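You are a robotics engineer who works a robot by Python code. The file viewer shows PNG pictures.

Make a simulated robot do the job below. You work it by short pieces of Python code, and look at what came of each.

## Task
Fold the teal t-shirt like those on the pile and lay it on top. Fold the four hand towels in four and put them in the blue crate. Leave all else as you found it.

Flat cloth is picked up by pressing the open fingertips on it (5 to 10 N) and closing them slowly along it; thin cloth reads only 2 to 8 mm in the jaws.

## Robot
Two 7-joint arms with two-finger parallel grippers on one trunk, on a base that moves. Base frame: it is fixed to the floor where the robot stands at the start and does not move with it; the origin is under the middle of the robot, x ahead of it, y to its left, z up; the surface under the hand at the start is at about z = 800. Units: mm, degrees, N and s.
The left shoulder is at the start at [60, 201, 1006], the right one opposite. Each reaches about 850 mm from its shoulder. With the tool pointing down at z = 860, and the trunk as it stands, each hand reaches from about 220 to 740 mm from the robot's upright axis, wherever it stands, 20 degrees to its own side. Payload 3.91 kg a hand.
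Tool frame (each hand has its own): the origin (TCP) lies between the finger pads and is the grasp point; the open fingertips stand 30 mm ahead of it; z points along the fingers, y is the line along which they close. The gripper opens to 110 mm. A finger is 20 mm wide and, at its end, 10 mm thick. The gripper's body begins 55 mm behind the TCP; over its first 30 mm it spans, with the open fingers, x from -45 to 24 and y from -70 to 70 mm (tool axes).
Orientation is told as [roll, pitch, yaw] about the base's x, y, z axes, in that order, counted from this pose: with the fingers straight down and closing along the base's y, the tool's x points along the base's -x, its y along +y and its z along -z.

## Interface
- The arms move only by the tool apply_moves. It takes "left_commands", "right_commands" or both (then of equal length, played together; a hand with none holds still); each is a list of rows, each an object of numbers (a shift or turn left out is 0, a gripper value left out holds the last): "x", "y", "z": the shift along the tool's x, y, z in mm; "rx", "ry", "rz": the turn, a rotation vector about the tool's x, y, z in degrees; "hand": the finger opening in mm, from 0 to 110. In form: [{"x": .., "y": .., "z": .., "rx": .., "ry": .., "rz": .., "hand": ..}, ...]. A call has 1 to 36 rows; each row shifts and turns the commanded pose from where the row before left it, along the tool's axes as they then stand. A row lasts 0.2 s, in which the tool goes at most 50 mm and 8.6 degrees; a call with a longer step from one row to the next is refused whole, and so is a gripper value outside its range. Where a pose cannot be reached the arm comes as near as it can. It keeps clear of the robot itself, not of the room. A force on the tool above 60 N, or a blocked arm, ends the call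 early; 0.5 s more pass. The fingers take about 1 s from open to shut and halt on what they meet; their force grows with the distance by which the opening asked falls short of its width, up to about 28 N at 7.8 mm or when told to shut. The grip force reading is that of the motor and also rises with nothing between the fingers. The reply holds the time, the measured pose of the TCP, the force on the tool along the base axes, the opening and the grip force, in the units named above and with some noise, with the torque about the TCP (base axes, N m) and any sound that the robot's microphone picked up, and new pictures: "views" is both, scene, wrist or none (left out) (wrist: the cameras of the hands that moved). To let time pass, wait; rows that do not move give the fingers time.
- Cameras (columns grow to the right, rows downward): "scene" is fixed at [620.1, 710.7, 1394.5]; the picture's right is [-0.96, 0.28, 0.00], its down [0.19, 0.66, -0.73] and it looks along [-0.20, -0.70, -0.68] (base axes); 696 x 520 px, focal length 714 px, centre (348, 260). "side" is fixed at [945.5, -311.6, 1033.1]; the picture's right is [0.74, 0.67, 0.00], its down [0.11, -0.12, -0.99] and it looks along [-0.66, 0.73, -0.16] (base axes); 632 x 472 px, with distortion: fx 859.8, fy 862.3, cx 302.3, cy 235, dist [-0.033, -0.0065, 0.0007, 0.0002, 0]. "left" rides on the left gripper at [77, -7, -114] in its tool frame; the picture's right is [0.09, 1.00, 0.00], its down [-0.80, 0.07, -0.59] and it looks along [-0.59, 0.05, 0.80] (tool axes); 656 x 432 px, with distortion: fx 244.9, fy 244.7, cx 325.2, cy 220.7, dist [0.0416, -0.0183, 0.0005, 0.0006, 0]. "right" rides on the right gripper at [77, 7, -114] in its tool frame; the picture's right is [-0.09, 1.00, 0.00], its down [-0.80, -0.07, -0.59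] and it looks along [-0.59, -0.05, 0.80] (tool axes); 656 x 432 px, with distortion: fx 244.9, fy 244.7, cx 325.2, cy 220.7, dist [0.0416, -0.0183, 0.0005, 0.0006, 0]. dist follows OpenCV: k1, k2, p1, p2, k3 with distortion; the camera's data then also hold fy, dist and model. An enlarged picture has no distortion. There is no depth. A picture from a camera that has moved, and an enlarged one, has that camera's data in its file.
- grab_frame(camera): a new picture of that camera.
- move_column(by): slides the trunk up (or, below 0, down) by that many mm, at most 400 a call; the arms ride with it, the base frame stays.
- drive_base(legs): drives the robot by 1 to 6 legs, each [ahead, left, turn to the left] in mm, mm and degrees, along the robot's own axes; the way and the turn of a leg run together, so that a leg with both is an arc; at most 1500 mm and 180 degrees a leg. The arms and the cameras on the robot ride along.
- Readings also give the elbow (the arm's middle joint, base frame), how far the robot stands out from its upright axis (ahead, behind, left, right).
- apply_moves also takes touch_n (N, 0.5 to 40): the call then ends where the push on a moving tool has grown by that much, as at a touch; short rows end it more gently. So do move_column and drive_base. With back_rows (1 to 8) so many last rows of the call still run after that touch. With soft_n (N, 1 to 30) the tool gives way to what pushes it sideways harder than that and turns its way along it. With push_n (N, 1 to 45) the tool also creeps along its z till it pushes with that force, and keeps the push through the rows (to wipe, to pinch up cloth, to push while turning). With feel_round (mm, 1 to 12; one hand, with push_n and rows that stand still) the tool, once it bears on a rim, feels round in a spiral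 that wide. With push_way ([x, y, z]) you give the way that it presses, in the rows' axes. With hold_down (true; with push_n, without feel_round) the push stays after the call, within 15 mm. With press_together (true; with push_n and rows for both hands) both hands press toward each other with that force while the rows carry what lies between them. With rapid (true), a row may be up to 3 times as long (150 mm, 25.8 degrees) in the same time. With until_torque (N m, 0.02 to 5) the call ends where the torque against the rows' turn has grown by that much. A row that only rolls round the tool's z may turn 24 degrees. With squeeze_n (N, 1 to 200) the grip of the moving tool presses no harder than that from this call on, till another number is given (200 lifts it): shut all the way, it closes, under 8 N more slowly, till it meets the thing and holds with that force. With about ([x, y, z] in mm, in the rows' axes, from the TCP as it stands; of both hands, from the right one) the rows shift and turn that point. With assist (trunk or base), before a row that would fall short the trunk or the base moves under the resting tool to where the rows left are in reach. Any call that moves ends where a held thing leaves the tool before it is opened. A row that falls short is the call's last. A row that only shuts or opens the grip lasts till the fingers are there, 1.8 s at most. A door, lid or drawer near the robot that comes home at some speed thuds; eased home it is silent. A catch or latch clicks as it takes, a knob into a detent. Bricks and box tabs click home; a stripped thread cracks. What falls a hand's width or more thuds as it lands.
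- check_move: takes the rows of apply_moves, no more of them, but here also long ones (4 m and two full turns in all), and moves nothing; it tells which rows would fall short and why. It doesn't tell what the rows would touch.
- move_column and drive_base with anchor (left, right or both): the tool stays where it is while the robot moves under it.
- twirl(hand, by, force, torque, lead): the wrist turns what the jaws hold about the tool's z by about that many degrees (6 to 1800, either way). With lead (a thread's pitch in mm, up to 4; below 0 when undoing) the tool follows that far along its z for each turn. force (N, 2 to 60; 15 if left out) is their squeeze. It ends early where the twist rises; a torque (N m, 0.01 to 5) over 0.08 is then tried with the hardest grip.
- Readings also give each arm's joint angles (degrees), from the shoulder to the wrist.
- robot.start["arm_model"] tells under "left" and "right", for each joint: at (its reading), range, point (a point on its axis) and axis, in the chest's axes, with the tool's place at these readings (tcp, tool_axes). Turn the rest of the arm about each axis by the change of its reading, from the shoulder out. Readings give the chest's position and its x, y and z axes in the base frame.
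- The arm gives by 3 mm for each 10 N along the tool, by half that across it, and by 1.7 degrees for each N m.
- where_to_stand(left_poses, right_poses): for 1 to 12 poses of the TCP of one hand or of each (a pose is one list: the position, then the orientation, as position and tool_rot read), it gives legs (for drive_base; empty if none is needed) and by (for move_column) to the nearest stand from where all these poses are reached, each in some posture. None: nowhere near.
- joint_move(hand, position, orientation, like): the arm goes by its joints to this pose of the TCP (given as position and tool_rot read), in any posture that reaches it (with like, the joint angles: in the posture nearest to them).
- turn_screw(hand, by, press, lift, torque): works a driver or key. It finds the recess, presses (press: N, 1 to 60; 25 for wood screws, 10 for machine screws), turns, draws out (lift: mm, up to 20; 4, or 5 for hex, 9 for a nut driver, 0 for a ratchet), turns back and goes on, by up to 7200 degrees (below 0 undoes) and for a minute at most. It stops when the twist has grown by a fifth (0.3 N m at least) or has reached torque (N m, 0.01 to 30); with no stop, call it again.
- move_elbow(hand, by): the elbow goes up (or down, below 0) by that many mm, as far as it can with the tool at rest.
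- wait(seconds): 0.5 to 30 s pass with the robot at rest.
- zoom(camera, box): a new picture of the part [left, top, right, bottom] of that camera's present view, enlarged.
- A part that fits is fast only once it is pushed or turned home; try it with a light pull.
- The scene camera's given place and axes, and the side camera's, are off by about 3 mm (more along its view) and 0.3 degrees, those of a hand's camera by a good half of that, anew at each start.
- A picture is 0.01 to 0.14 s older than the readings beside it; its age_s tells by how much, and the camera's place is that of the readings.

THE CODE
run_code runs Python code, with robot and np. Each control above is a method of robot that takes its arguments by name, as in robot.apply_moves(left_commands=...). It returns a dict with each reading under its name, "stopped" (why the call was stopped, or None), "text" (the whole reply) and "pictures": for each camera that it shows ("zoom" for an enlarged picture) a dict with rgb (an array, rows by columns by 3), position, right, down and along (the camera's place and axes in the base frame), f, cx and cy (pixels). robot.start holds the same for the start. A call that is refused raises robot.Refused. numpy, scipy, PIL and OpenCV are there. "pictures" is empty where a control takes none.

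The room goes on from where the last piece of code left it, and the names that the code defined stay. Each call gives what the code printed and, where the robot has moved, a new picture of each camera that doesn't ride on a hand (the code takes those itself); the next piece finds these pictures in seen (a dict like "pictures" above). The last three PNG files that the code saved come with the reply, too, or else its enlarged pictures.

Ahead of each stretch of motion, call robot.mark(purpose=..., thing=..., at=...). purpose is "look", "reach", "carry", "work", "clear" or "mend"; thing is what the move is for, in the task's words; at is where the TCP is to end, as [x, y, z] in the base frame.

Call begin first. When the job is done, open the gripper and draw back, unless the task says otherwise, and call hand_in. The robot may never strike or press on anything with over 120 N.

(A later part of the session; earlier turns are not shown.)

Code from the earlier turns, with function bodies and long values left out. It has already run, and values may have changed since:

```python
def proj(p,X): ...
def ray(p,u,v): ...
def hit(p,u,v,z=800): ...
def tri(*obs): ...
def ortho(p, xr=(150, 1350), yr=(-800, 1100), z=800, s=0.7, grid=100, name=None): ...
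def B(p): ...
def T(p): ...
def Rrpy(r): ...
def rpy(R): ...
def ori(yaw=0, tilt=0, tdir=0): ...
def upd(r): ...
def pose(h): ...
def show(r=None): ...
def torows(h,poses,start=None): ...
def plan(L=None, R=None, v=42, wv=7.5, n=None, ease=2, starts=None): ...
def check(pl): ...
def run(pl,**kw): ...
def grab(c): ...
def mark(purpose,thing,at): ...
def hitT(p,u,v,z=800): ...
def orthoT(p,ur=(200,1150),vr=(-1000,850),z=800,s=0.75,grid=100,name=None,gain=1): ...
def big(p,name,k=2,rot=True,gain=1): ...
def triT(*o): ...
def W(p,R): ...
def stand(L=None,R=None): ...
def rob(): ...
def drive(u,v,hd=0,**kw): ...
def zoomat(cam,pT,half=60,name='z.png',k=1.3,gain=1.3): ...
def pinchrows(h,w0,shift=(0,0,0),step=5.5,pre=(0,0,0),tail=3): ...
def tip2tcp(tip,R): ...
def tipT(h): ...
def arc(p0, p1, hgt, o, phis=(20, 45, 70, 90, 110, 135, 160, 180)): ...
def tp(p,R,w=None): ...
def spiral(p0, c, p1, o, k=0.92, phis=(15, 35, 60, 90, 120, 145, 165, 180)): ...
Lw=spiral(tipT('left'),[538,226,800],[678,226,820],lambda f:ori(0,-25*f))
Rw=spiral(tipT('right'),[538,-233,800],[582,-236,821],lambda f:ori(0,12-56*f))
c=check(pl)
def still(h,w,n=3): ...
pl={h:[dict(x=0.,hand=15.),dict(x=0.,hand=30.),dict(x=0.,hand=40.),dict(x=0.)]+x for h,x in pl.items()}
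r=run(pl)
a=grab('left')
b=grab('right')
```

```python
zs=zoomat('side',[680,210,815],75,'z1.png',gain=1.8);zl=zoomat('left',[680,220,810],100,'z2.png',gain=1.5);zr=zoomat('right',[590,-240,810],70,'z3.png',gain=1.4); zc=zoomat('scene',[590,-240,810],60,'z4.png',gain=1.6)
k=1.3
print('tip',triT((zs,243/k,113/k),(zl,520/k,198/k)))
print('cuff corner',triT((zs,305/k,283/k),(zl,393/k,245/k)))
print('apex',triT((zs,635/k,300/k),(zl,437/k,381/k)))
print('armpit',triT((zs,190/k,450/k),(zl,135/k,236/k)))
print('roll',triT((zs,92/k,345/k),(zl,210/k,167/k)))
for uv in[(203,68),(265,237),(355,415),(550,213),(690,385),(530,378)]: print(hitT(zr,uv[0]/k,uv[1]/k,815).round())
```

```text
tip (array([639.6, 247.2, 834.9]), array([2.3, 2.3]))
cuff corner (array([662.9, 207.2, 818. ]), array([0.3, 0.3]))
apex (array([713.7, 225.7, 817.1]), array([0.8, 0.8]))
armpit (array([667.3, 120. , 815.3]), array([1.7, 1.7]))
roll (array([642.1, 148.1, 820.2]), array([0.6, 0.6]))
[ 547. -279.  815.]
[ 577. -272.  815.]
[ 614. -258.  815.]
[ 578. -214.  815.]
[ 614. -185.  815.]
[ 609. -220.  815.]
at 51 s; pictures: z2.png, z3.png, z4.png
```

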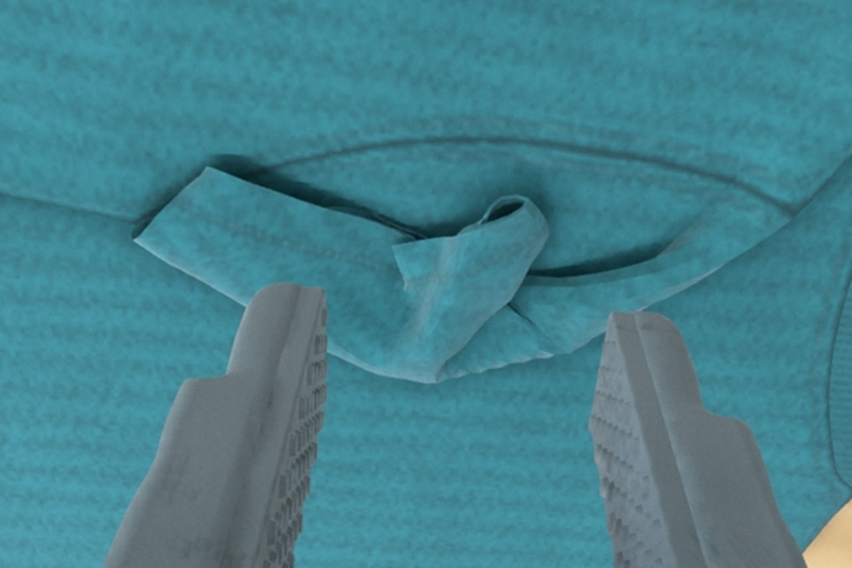

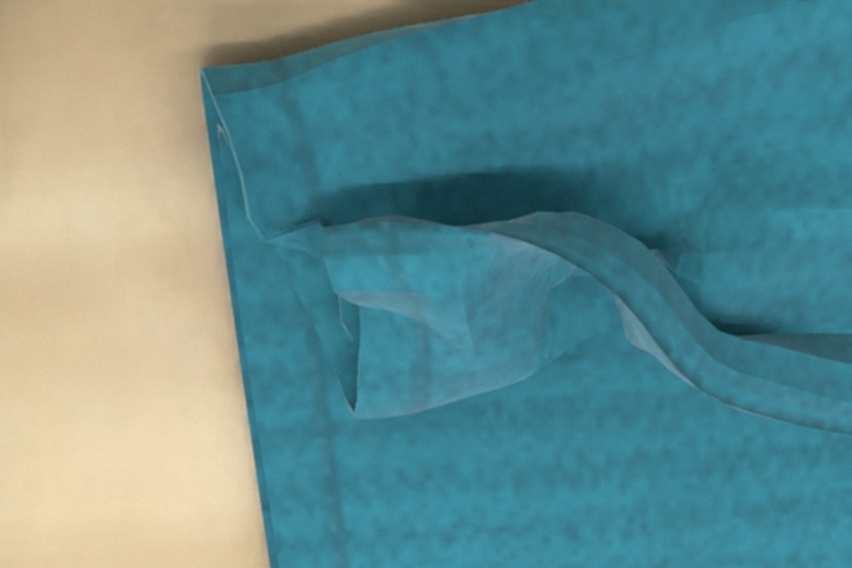

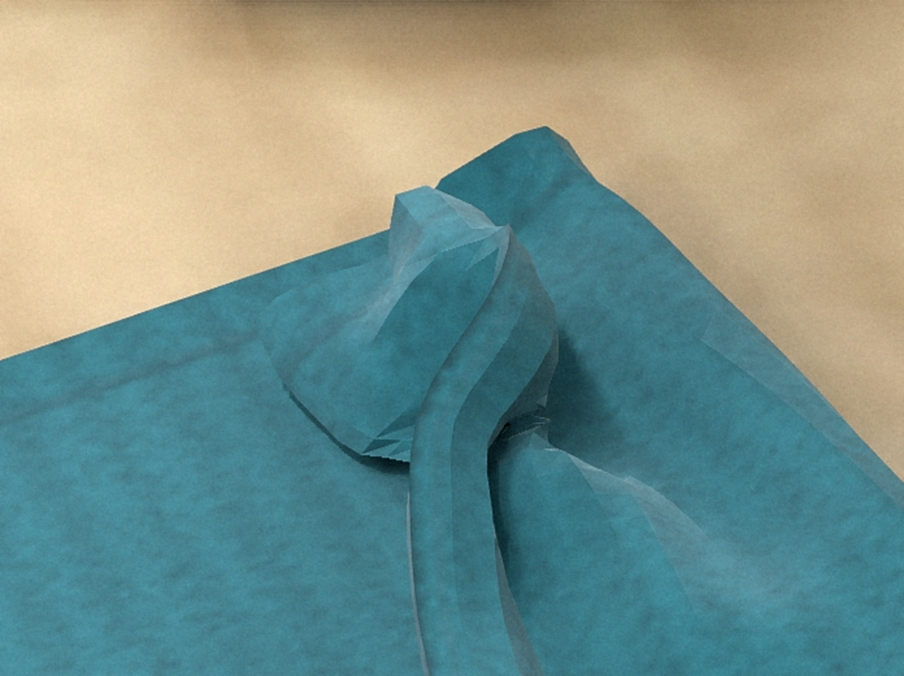

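```python
oL=ori(0,22);oR=ori(0,15)
pl=plan(L=[tp([600,224,870],oL,34),tp([608,224,819],oL,34)],R=[tp([545,-247,870],oR,20),tp([552,-247,821],oR,20)])
mark('reach','teal t-shirt',tp([608,224,819],oL)[0]); r=run(pl)
pl=plan(L=[tp([700,224,818],oL),tp([790,228,818],oL),tp([805,228,850],oL),tp([790,228,960],ori(0,15))],R=[tp([600,-247,818],oR),tp([655,-252,817],oR),tp([675,-252,850],oR),tp([720,-250,960],oR)],v=20)
c=check(pl)
if 'every row' in c['text']:
    mark('work','teal t-shirt',tp([790,228,960],ori(0,15))[0]); r=run(pl); show(r)
zoomat('side',[700,210,815],110,'z1.png',gain=1.8);zoomat('scene',[590,-240,810],80,'z4.png',gain=1.6);a=grab('left');big(a,'left.png',1.5)
```

```text
20 rows: every row is in reach
left T [782.8 228.6 988.8] rpyT [  0.1 -15.    0.2] F [0.3 0.1 0.1] w 34.3 gf 0.0 q [4.1, 53.8, 18.8, 40.1, -37.2, 75.5, 8.5] elb [ 417.  272. 1186.]
right T [ 711.5 -250.7  989.8] rpyT [  0.1 -15.2  -0.1] F [-0.1  0.  -0.1] w 19.9 gf 0.0 q [-11.2, 38.5, -13.7, 67.3, -13.0, 60.1, 4.1] elb [ 353. -270. 1268.]
t 57.6 robot [ 83.4 -17.5] 0.1 chest z 1004.9 [730.0, 290.0, 360.0, 310.0]
at 58 s; pictures: scene, side, z1.png, z4.png, left.png
```

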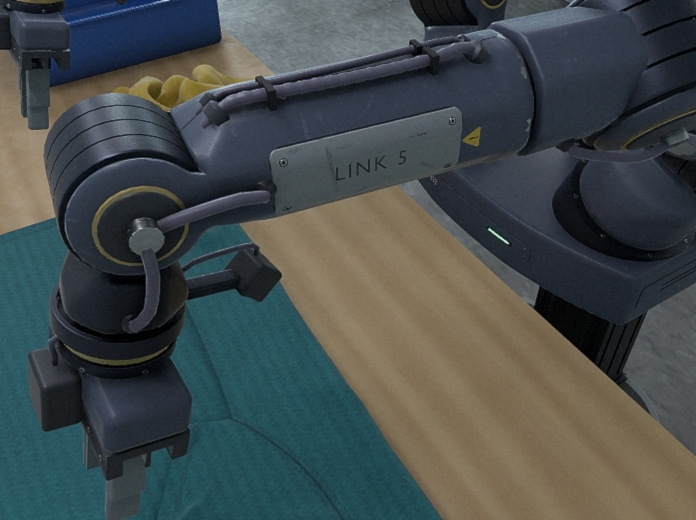

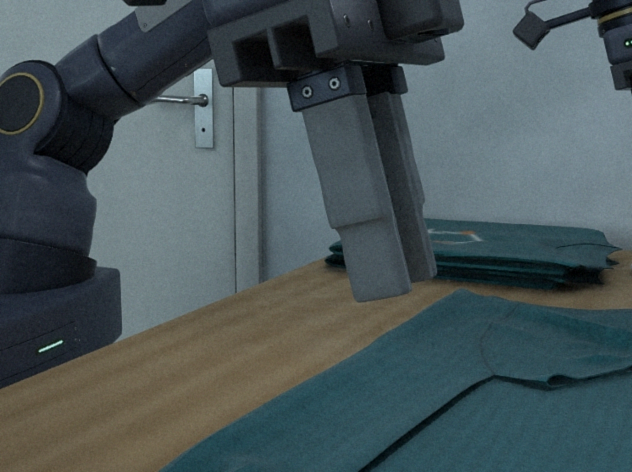

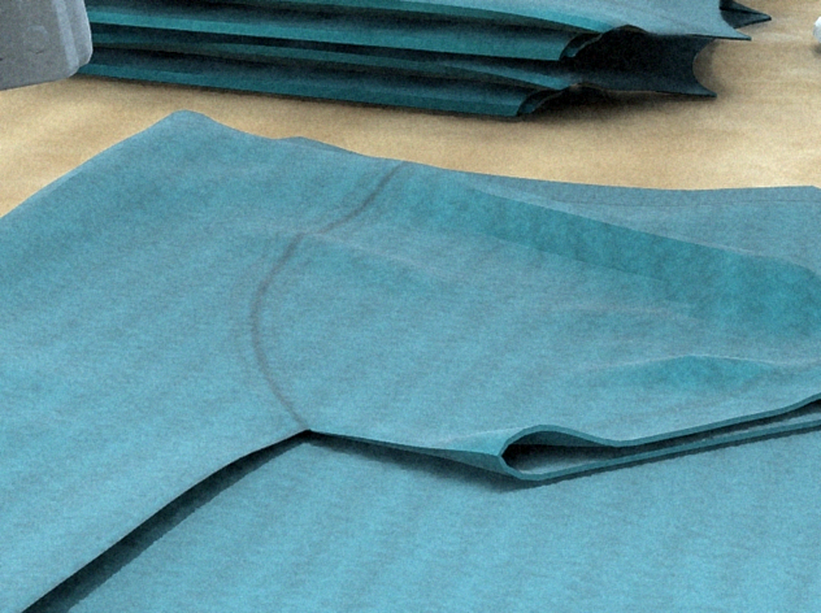

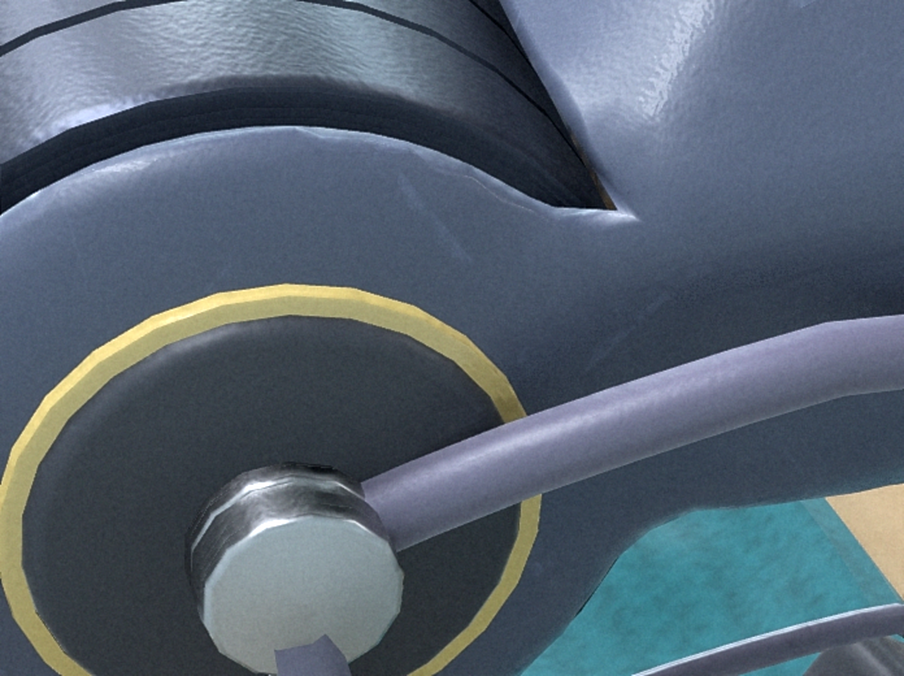

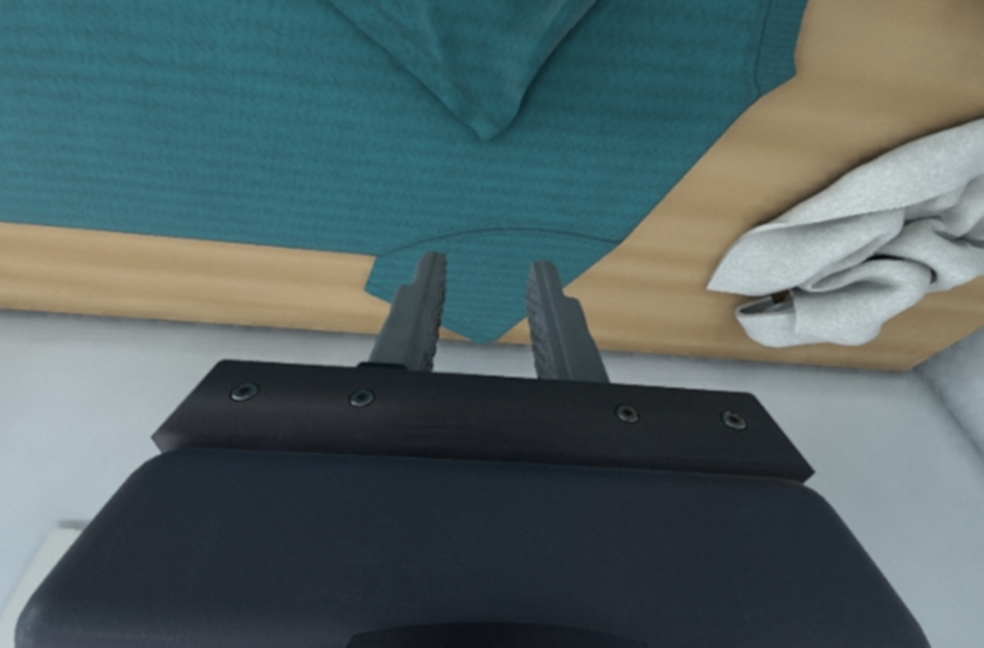

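```python
print('sleeve far tip',hitT(a,484/1.5,344/1.5,802),'cuff',hitT(a,364/1.5,290/1.5,802),'armpit',hitT(a,376/1.5,257/1.5,802),'shoulder',hitT(a,620/1.5,243/1.5,802),'near sleeve tip',hitT(a,486/1.5,139/1.5,808),'table edge',hitT(a,200/1.5,321/1.5),hitT(a,700/1.5,357/1.5))
mark('reach','teal t-shirt',[1008,226,838])
r=upd(robot.move_column(by=120)); print(r['stopped'])
r=drive(250,-15,0); show(r)
a=grab('left');b=grab('right');big(a,'left.png',1.5);big(b,'right.png',1.5); orthoT(grab('scene'),ur=(280,950),vr=(-400,500),s=1.3,grid=50,name='oS.png',z=803,gain=1.3);
```

```text
sleeve far tip [1054.87060819  244.14762738  802.        ] cuff [972.52682926 107.96805286 802.        ] armpit [924.57720419 127.70693596 802.        ] shoulder [883.4332797  355.95436842 802.        ] near sleeve tip [800.31173246 224.9851687  808.        ] table edge [1051.00978391  -97.65199729  800.        ] [1052.16761531  525.75198145  800.        ]
None
left T [ 950.1  229.7 1108.2] rpyT [  0.1 -14.9   0.1] F [ 0.2 -0.1  0.3] w 34.3 gf 0.1 q [4.4, 53.7, 19.5, 40.5, -37.9, 75.5, 8.9] elb [ 584.  276. 1306.]
right T [ 878.8 -249.3 1109.2] rpyT [ -0.  -15.2  -0.2] F [-0.1 -0.3 -0.2] w 19.9 gf 0.1 q [-11.5, 38.6, -14.2, 67.3, -12.6, 60.0, 3.9] elb [ 520. -267. 1388.]
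t 61.5 robot [253.9 -15.1] 0.4 chest z 1125.3 [730.0, 290.0, 360.0, 310.0]
at 61 s; pictures: scene, side, left.png, right.png, oS.png
```

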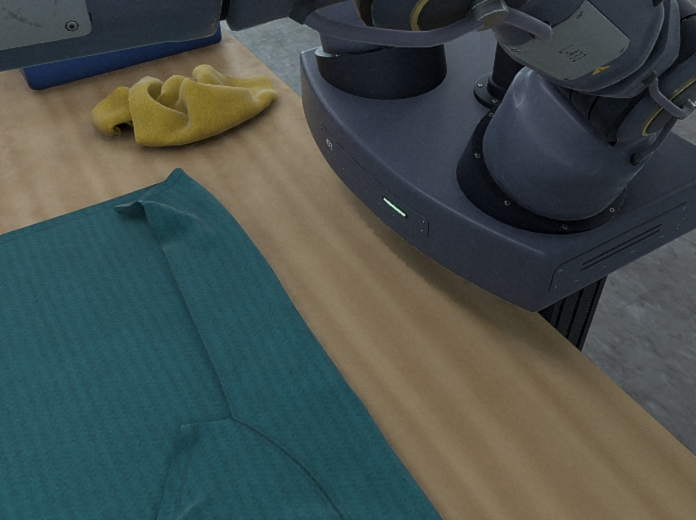

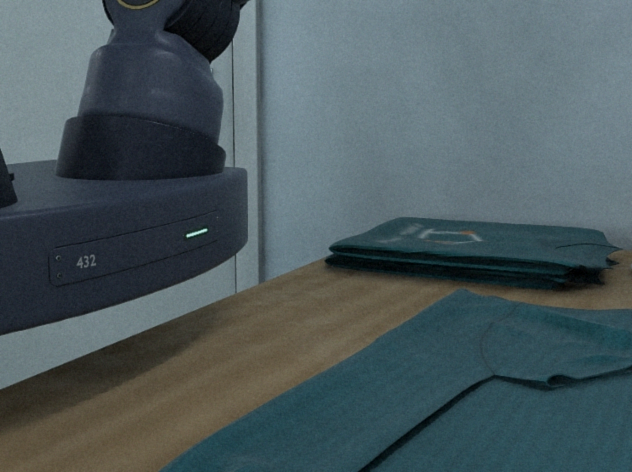

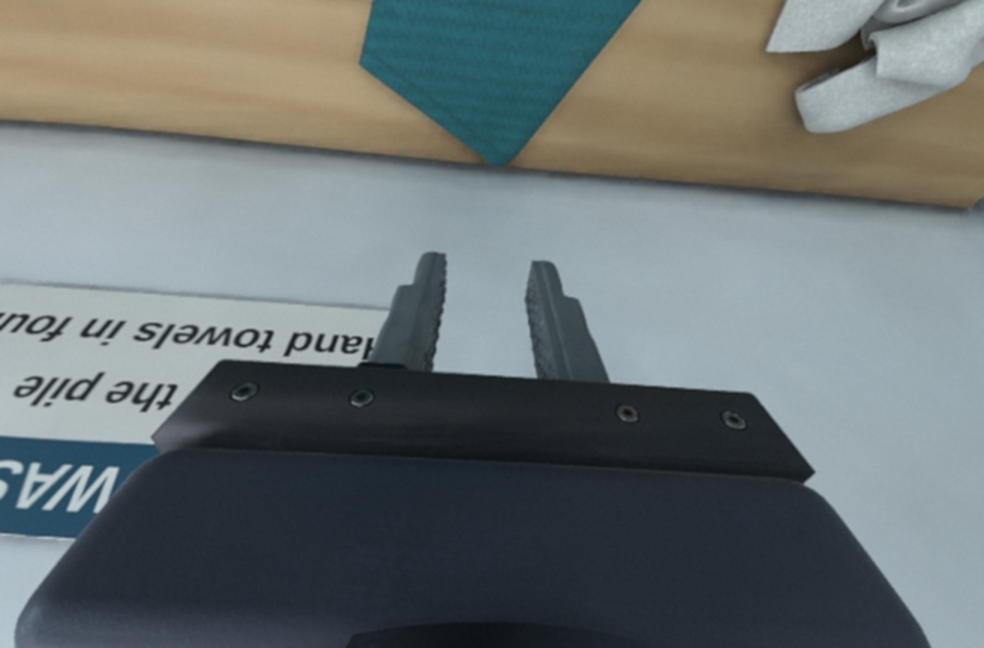

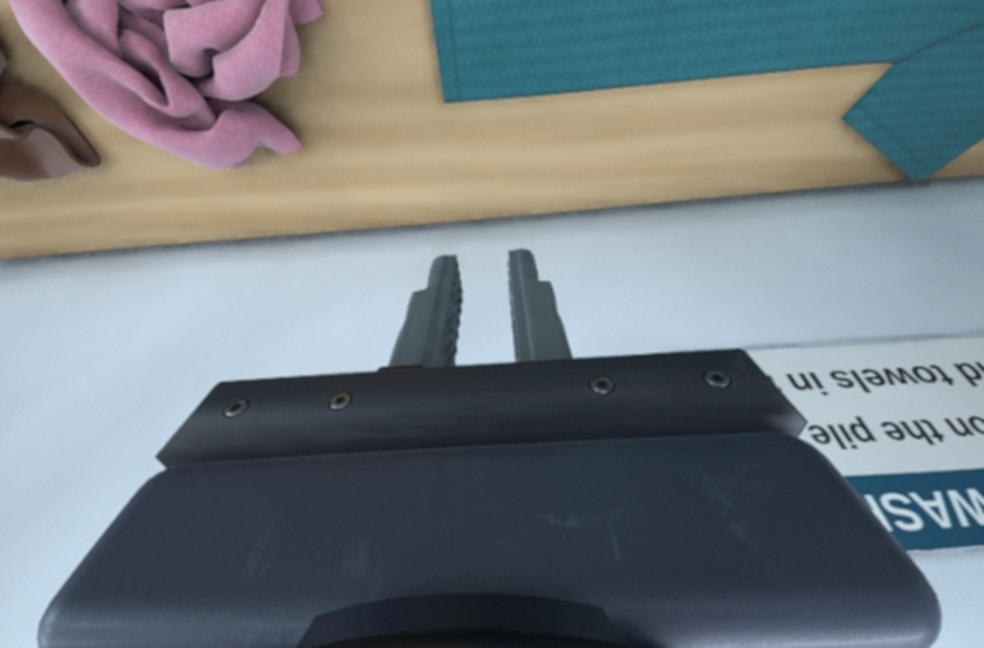

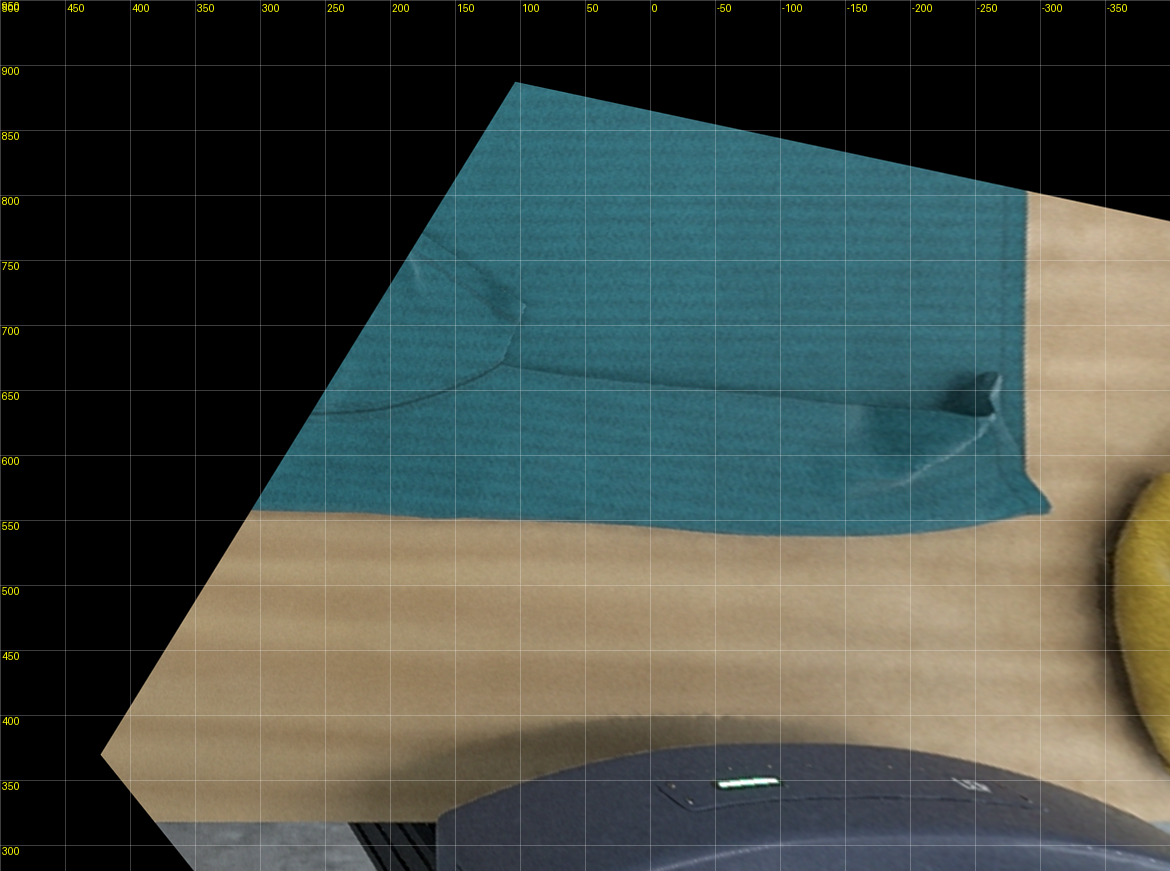

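```python
print('hem corner',hitT(b,444/1.5,102/1.5,802),'tip',hitT(a,500/1.5,167/1.5,802),'cuff',hitT(a,359/1.5,62/1.5,802),hitT(a,640/1.5,0,802))
print('sign',triT((a,158/1.5,400/1.5),(b,823/1.5,437/1.5)))
oL=ori(0,22);oR=ori(0,5)
A=dict(L=[tp([1000,229,900],oL,38),tp([1015,229,810],oL,38)],R=[tp([908,-257,900],oR,38),tp([912,-257,807],oR,38)])
Lw=spiral([1015,229,805],[818,229,800],[690,229,826],lambda f:ori(0,22+18*f));Rw=spiral([912,-238,803],[818,-238,800],[778,-238,822],lambda f:ori(0,5+40*f))
c=check(plan(L=A['L']+Lw,R=A['R']+Rw))
```

```text
hem corner [ 915.7293779  -287.78973964  802.        ] tip [1051.80583637  245.73850951  802.        ] cuff [968.78557114 108.10658688 802.        ] [905.55244494 341.65467977 802.        ]
sign (array([1098.2,   12.5, 1080.6]), array([0.4, 0.4]))
21 rows: every row is in reach
at 61 s; pictures: scene, side
```

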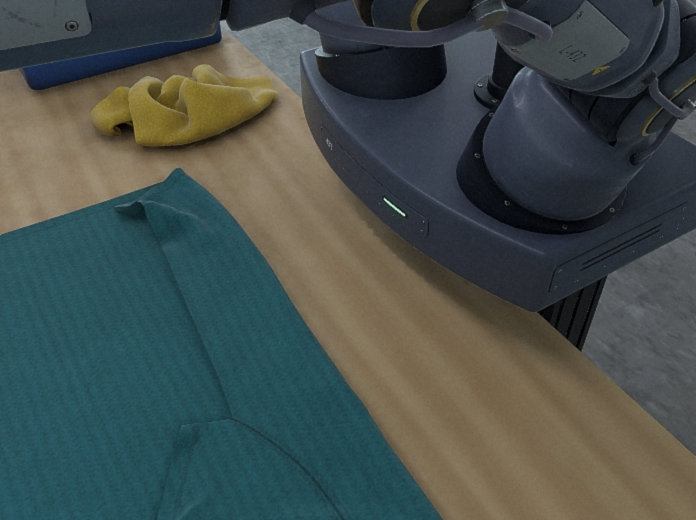

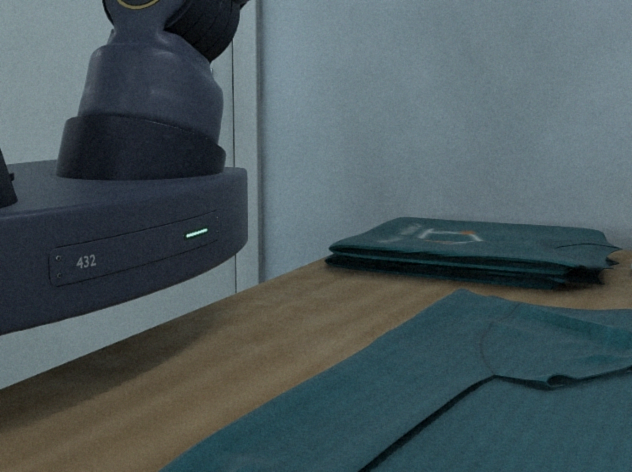

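```python
A=dict(L=[tp([1000,229,900],oL,38),tp([1016,229,811],oL,38)],R=[tp([905,-257,900],oR,38),tp([908,-257,809],oR,38)])
mark('reach','teal t-shirt',A['L'][-1][0]); r=run(plan(**A)); show(r)
a=grab('left');b=grab('right');big(a,'left.png',1.5);big(b,'right.png',1.5)
orthoT(b,ur=(820,1000),vr=(-380,-150),s=3,grid=20,name='oR.png',z=802,gain=1.3);
```

```text
left T [1004.   228.2  840. ] rpyT [  0.  -22.2   0.1] F [ 0.2 -0.1  0.6] w 38.1 gf 0.1 q [10.6, 80.2, 13.6, 35.6, -40.7, 44.0, 9.7] elb [ 640.  264. 1158.]
right T [ 905.2 -257.6  838.7] rpyT [ 0.3 -5.1 -0.2] F [ 0.1  0.2 -0.1] w 38.1 gf 0.1 q [1.3, 70.5, -12.4, 54.5, -10.0, 48.6, 0.6] elb [ 631. -261. 1229.]
t 64.2 robot [253.8 -15. ] 0.4 chest z 1125.3 [770.0, 290.0, 350.0, 300.0]
at 64 s; pictures: scene, side, left.png, right.png, oR.png
```

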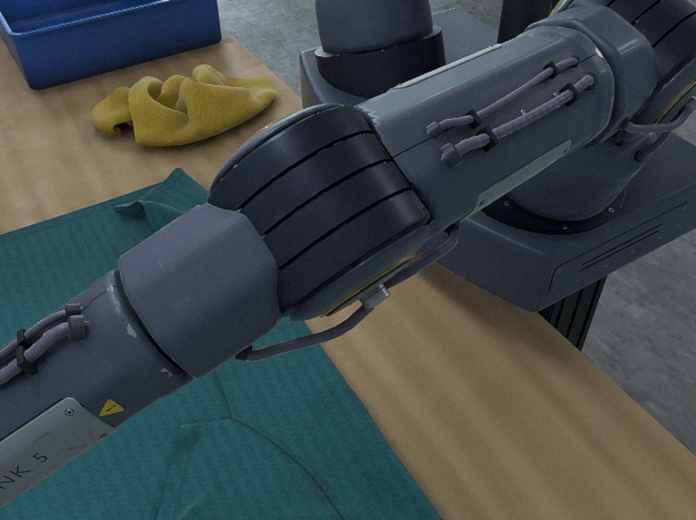

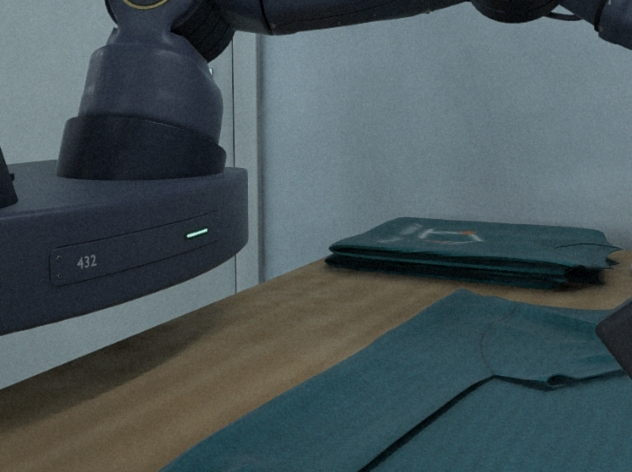

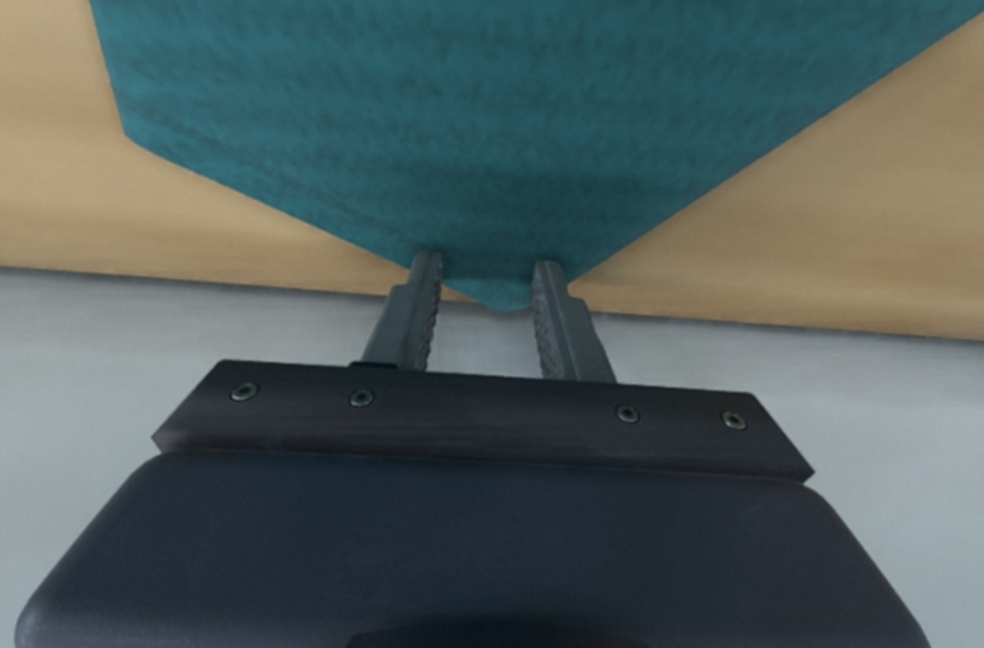

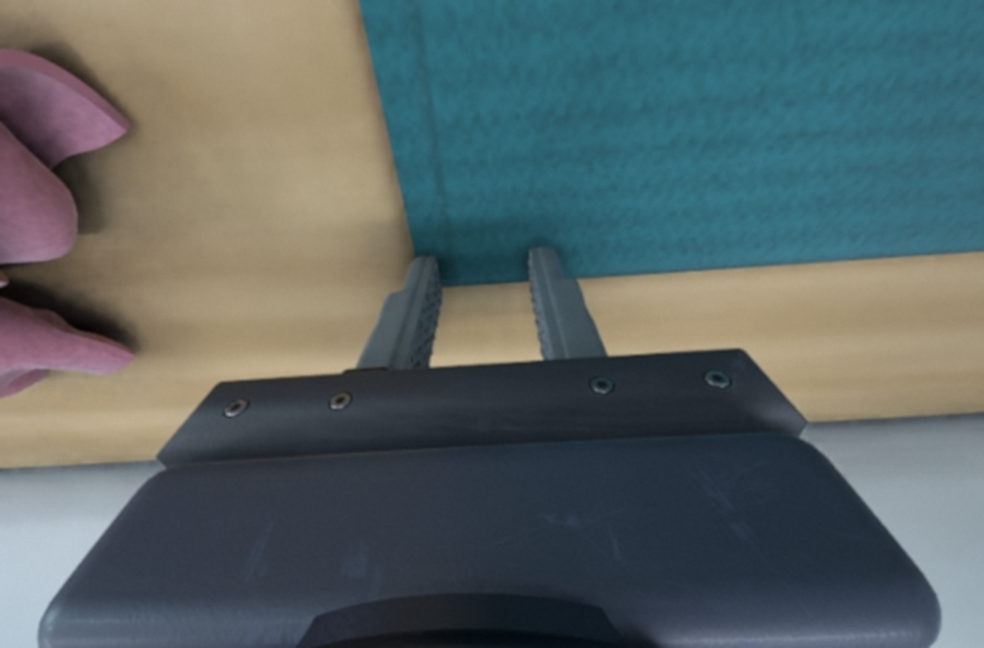

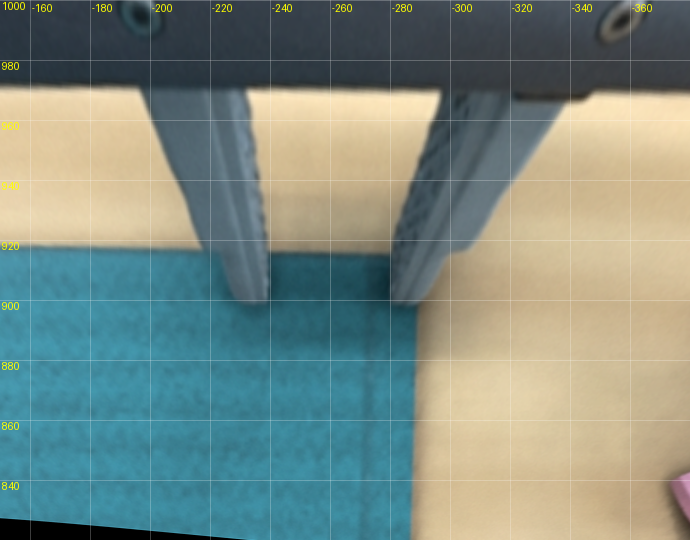

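```python
mark('reach','teal t-shirt',[905,-240,832])
r=run({'left':pinchrows('left',38,pre=(0,1,-3)),'right':pinchrows('right',38,(0,17,0),pre=(-1,1,-3))},push_n=7); show(r); print(tipT('left'),tipT('right'))
a=grab('left');b=grab('right');big(a,'left.png',1.5);big(b,'right.png',1.5)
```

```text
left T [1008.   229.   833.3] rpyT [  0.  -22.5   0.1] F [-0.4 -0.6  7.3] w 3.1 gf 27.7 q [10.6, 82.3, 13.8, 32.4, -40.4, 44.4, 8.4] elb [ 642.  260. 1147.]
right T [ 905.3 -239.9  833.1] rpyT [-0.4 -5.1 -0.1] F [-0.1 -2.   6.5] w 5.6 gf 5.0 q [-0.7, 72.0, -13.1, 54.1, -10.3, 48.3, 2.9] elb [ 634. -248. 1225.]
t 66.8 robot [253.8 -15. ] 0.4 chest z 1125.3 [780.0, 290.0, 340.0, 290.0]
[1019.49556213  229.05901919  805.58361402] [ 907.95830105 -240.13412772  803.21949622]
at 67 s; pictures: scene, side, left.png, right.png
```

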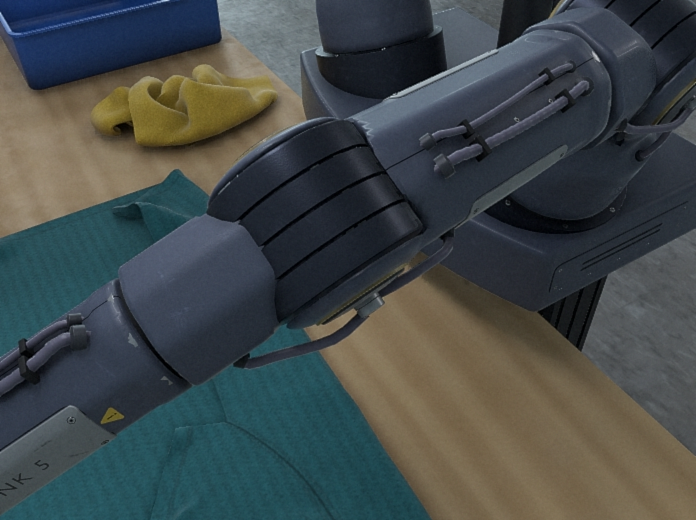

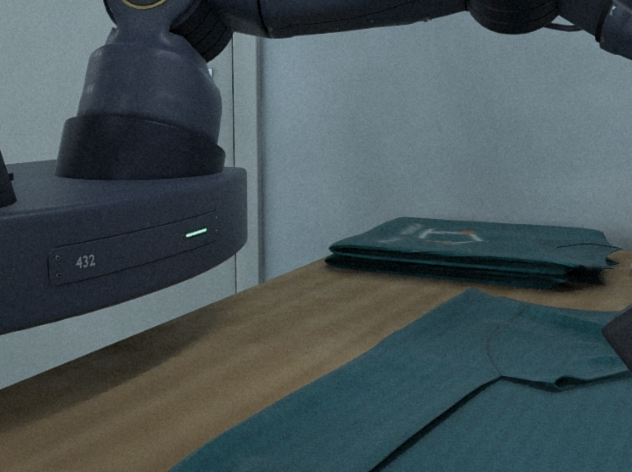

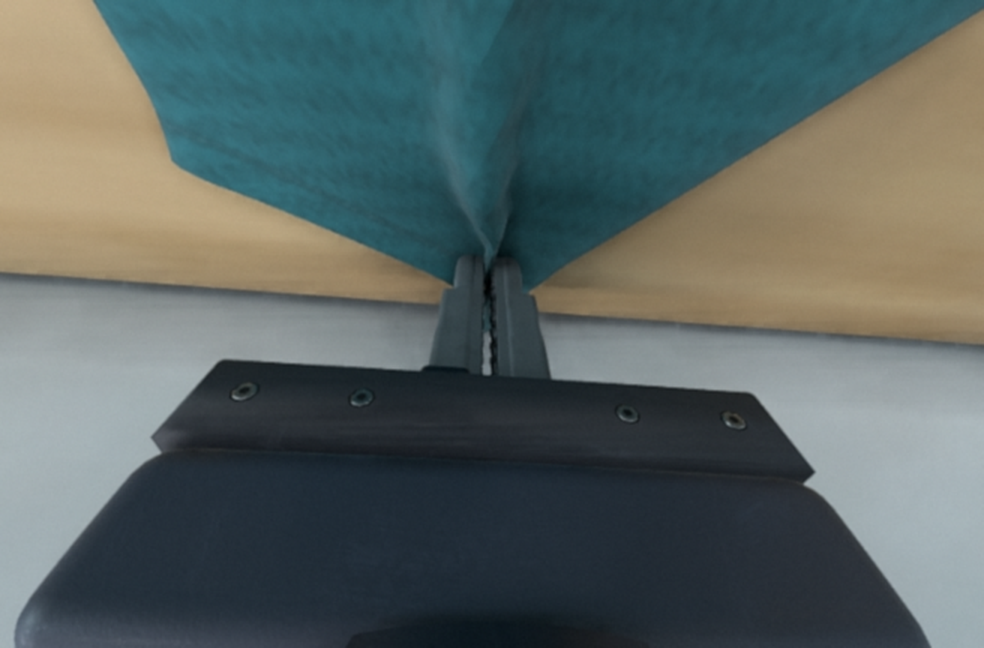

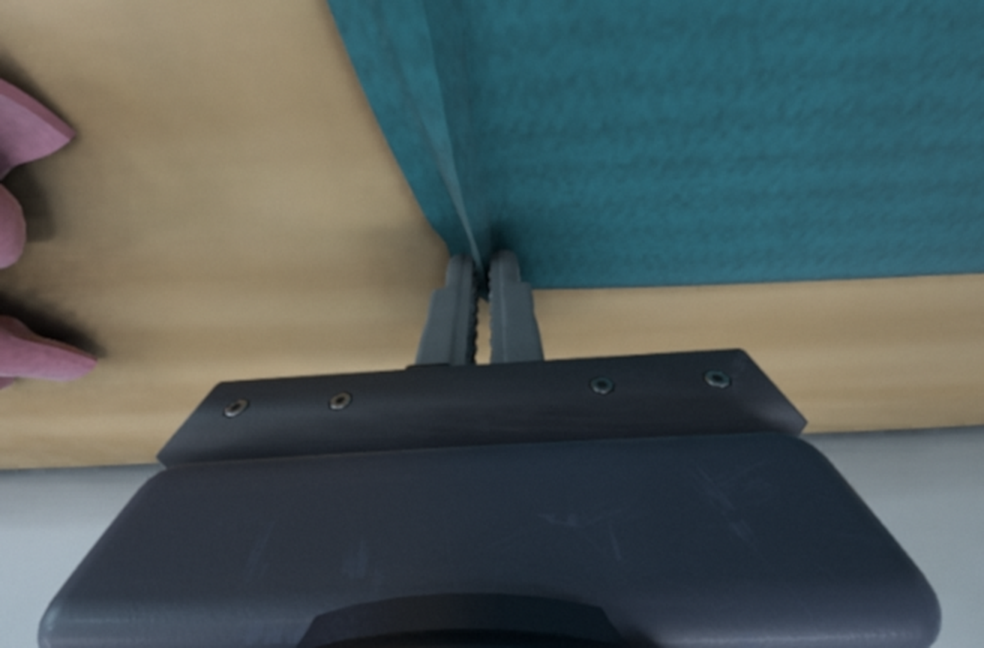

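```python
Lw=spiral(tipT('left'),[828,229,800],[704,229,828],lambda f:ori(0,22+20*f));Rw=spiral(tipT('right'),[815,-240,800],[772,-240,823],lambda f:ori(0,5+42*f))
pl=plan(L=Lw,R=Rw,v=30); c=check(pl)
if 'every row' in c['text']:
    mark('work','teal t-shirt',Lw[-1][0]); r=run(pl); show(r)
a=grab('left');b=grab('right');big(a,'left.png',1.5);big(b,'right.png',1.5); orthoT(grab('scene'),ur=(280,950),vr=(-400,500),s=1.3,grid=50,name='oS.png',z=803,gain=1.3);
```

```text
18 rows: every row is in reach
left T [682.5 230.3 849.6] rpyT [ -0.1 -41.8  -0.1] F [0.5 0.3 1.2] w 2.8 gf 27.8 q [-25.7, 70.8, -49.2, 132.0, -19.7, -57.7, 31.0] elb [ 600.   95. 1278.]
right T [ 748.7 -239.9  840.2] rpyT [  0.4 -46.9   0. ] F [ 0.2 -0.9  0.8] w 5.6 gf 5.6 q [-11.3, 62.7, -28.5, 121.2, -7.4, -49.2, 6.9] elb [ 607. -214. 1292.]
t 71.0 robot [253.8 -15. ] 0.4 chest z 1126.1 [520.0, 290.0, 300.0, 290.0]
at 71 s; pictures: scene, side, left.png, right.png, oS.png
```

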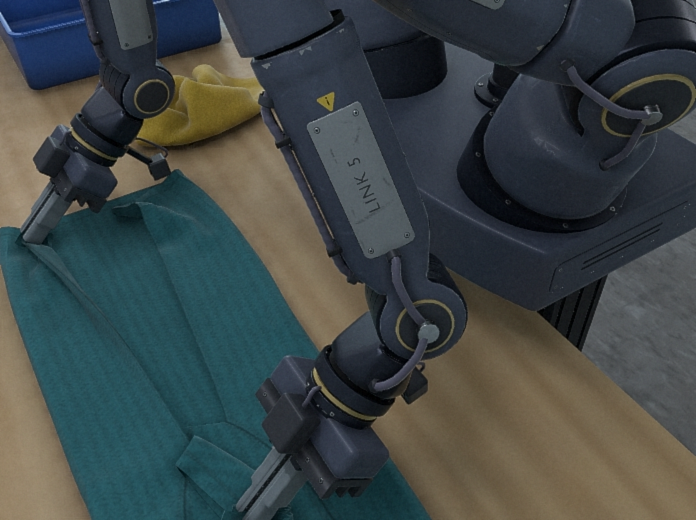

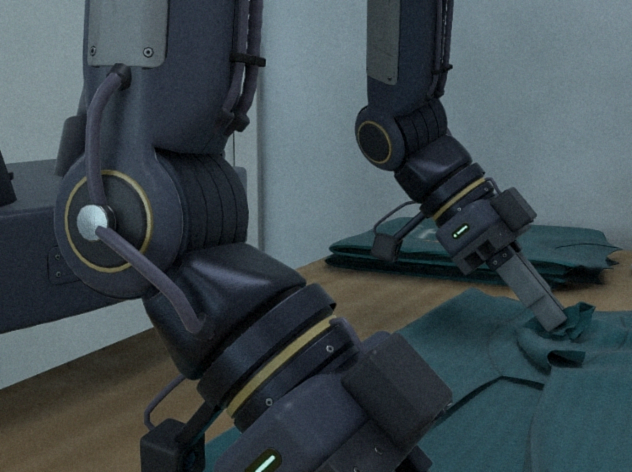

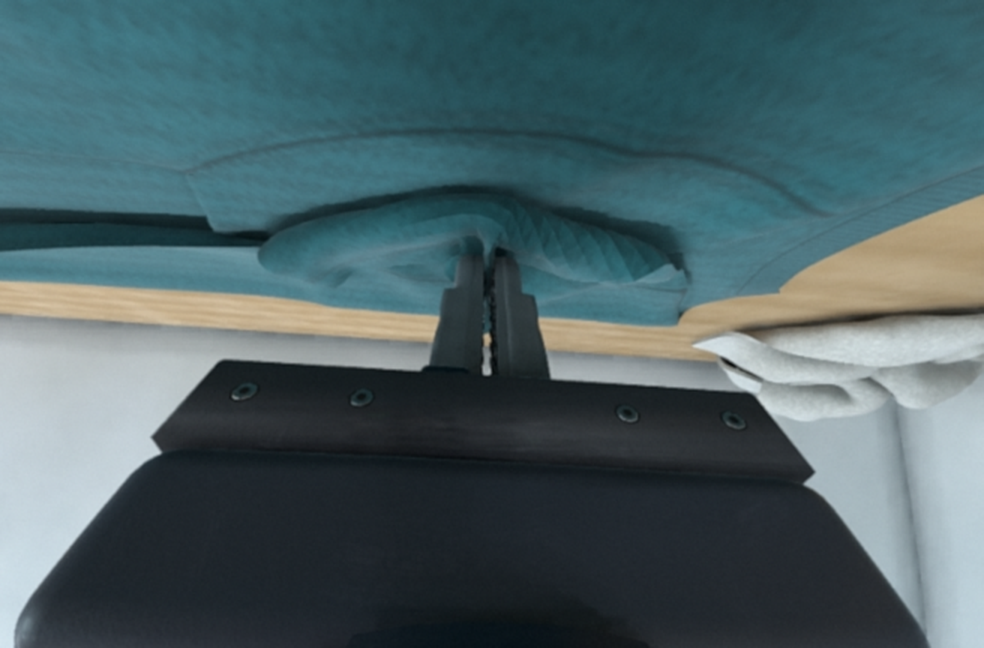

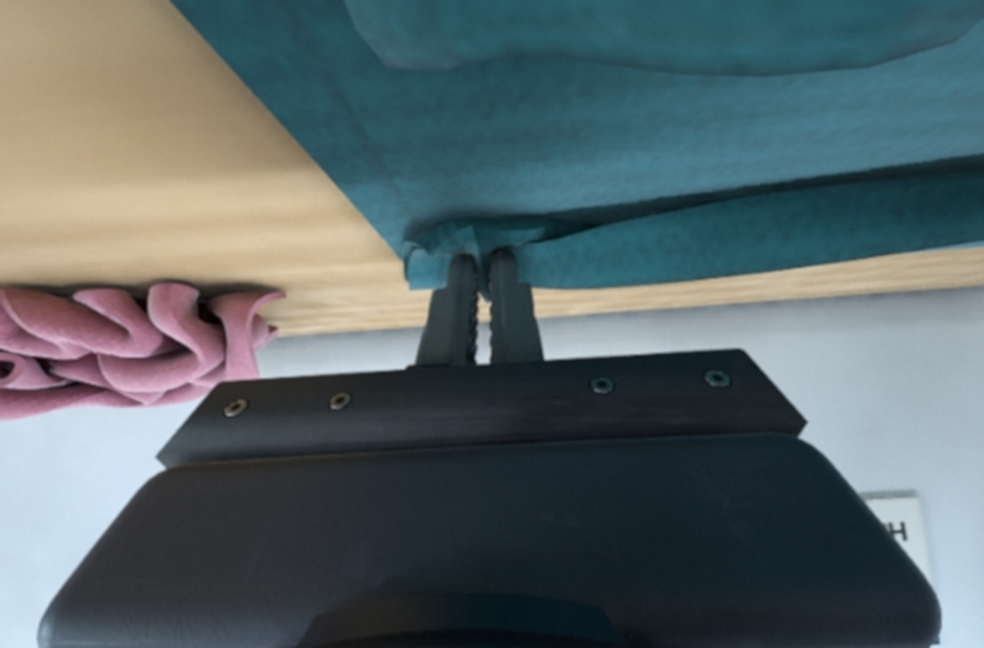

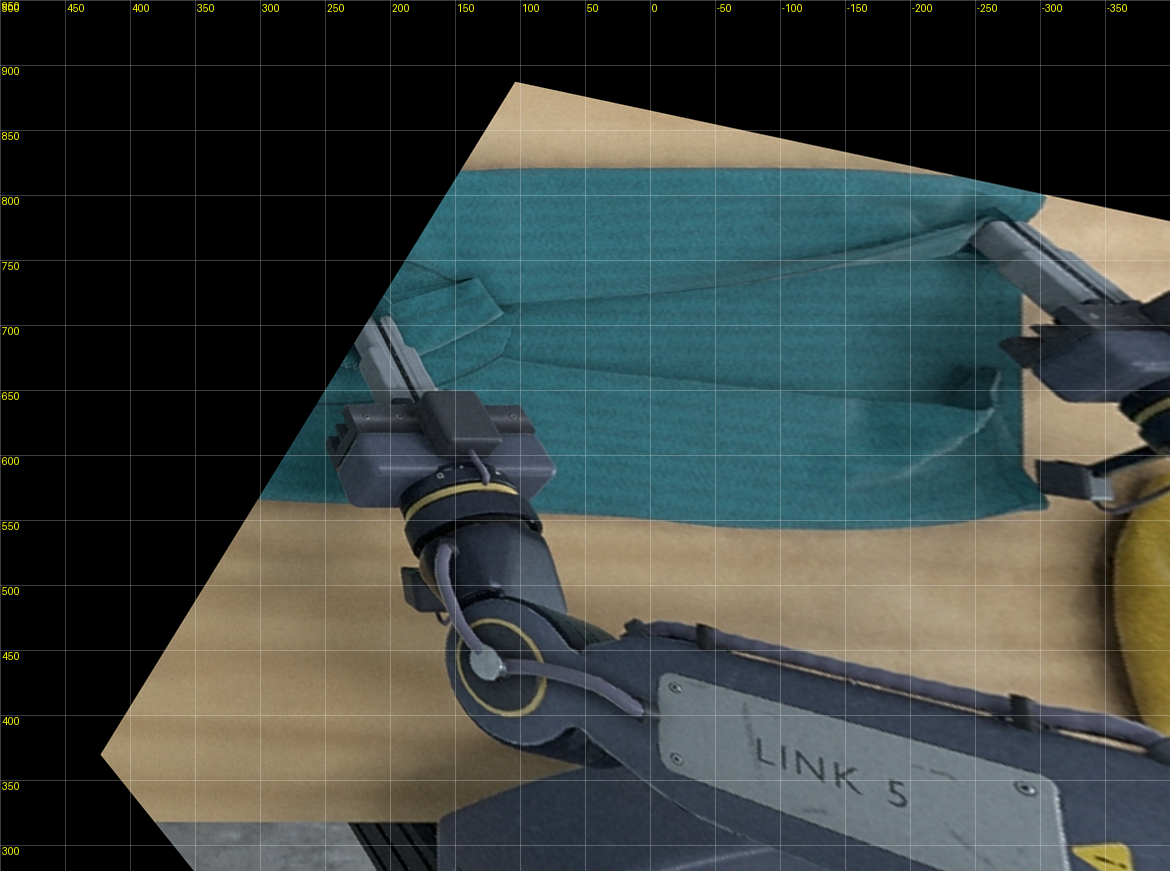

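```python
mark('clear','teal t-shirt',[780,229,930])
pl=plan(L=[tp([690,229,865],ori(0,35),34),tp([780,229,900],ori(0,0),34)],R=[tp([757,-240,855],ori(0,38),30),tp([808,-246,900],ori(0,0),24)])
pl={h:[dict(x=0.,hand=30.)]+x for h,x in pl.items()}
r=run(pl); show(r)
zl=zoomat('left',[720,229,820],130,'z2.png',gain=1.5);zr=zoomat('right',[790,-246,815],110,'z3.png',gain=1.4); zs=zoomat('side',[720,229,815],90,'z1.png',gain=1.8)
```

```text
left T [780.9 228.5 928.5] rpyT [-0.1  0.1 -0. ] F [-0.1  0.   0. ] w 33.9 gf 0.0 q [11.2, 45.8, 10.3, 88.1, -36.1, 51.1, 20.1] elb [ 551.  312. 1331.]
right T [ 808.4 -246.4  930.3] rpyT [ 0.   0.1 -0.1] F [0. 0. 0.] w 23.4 gf 0.0 q [-7.9, 50.2, -17.6, 81.1, -8.7, 49.2, 2.4] elb [ 570. -257. 1341.]
t 75.1 robot [253.8 -15. ] 0.4 chest z 1125.2 [600.0, 290.0, 400.0, 290.0]
at 75 s; pictures: scene, side, z2.png, z3.png, z1.png
```

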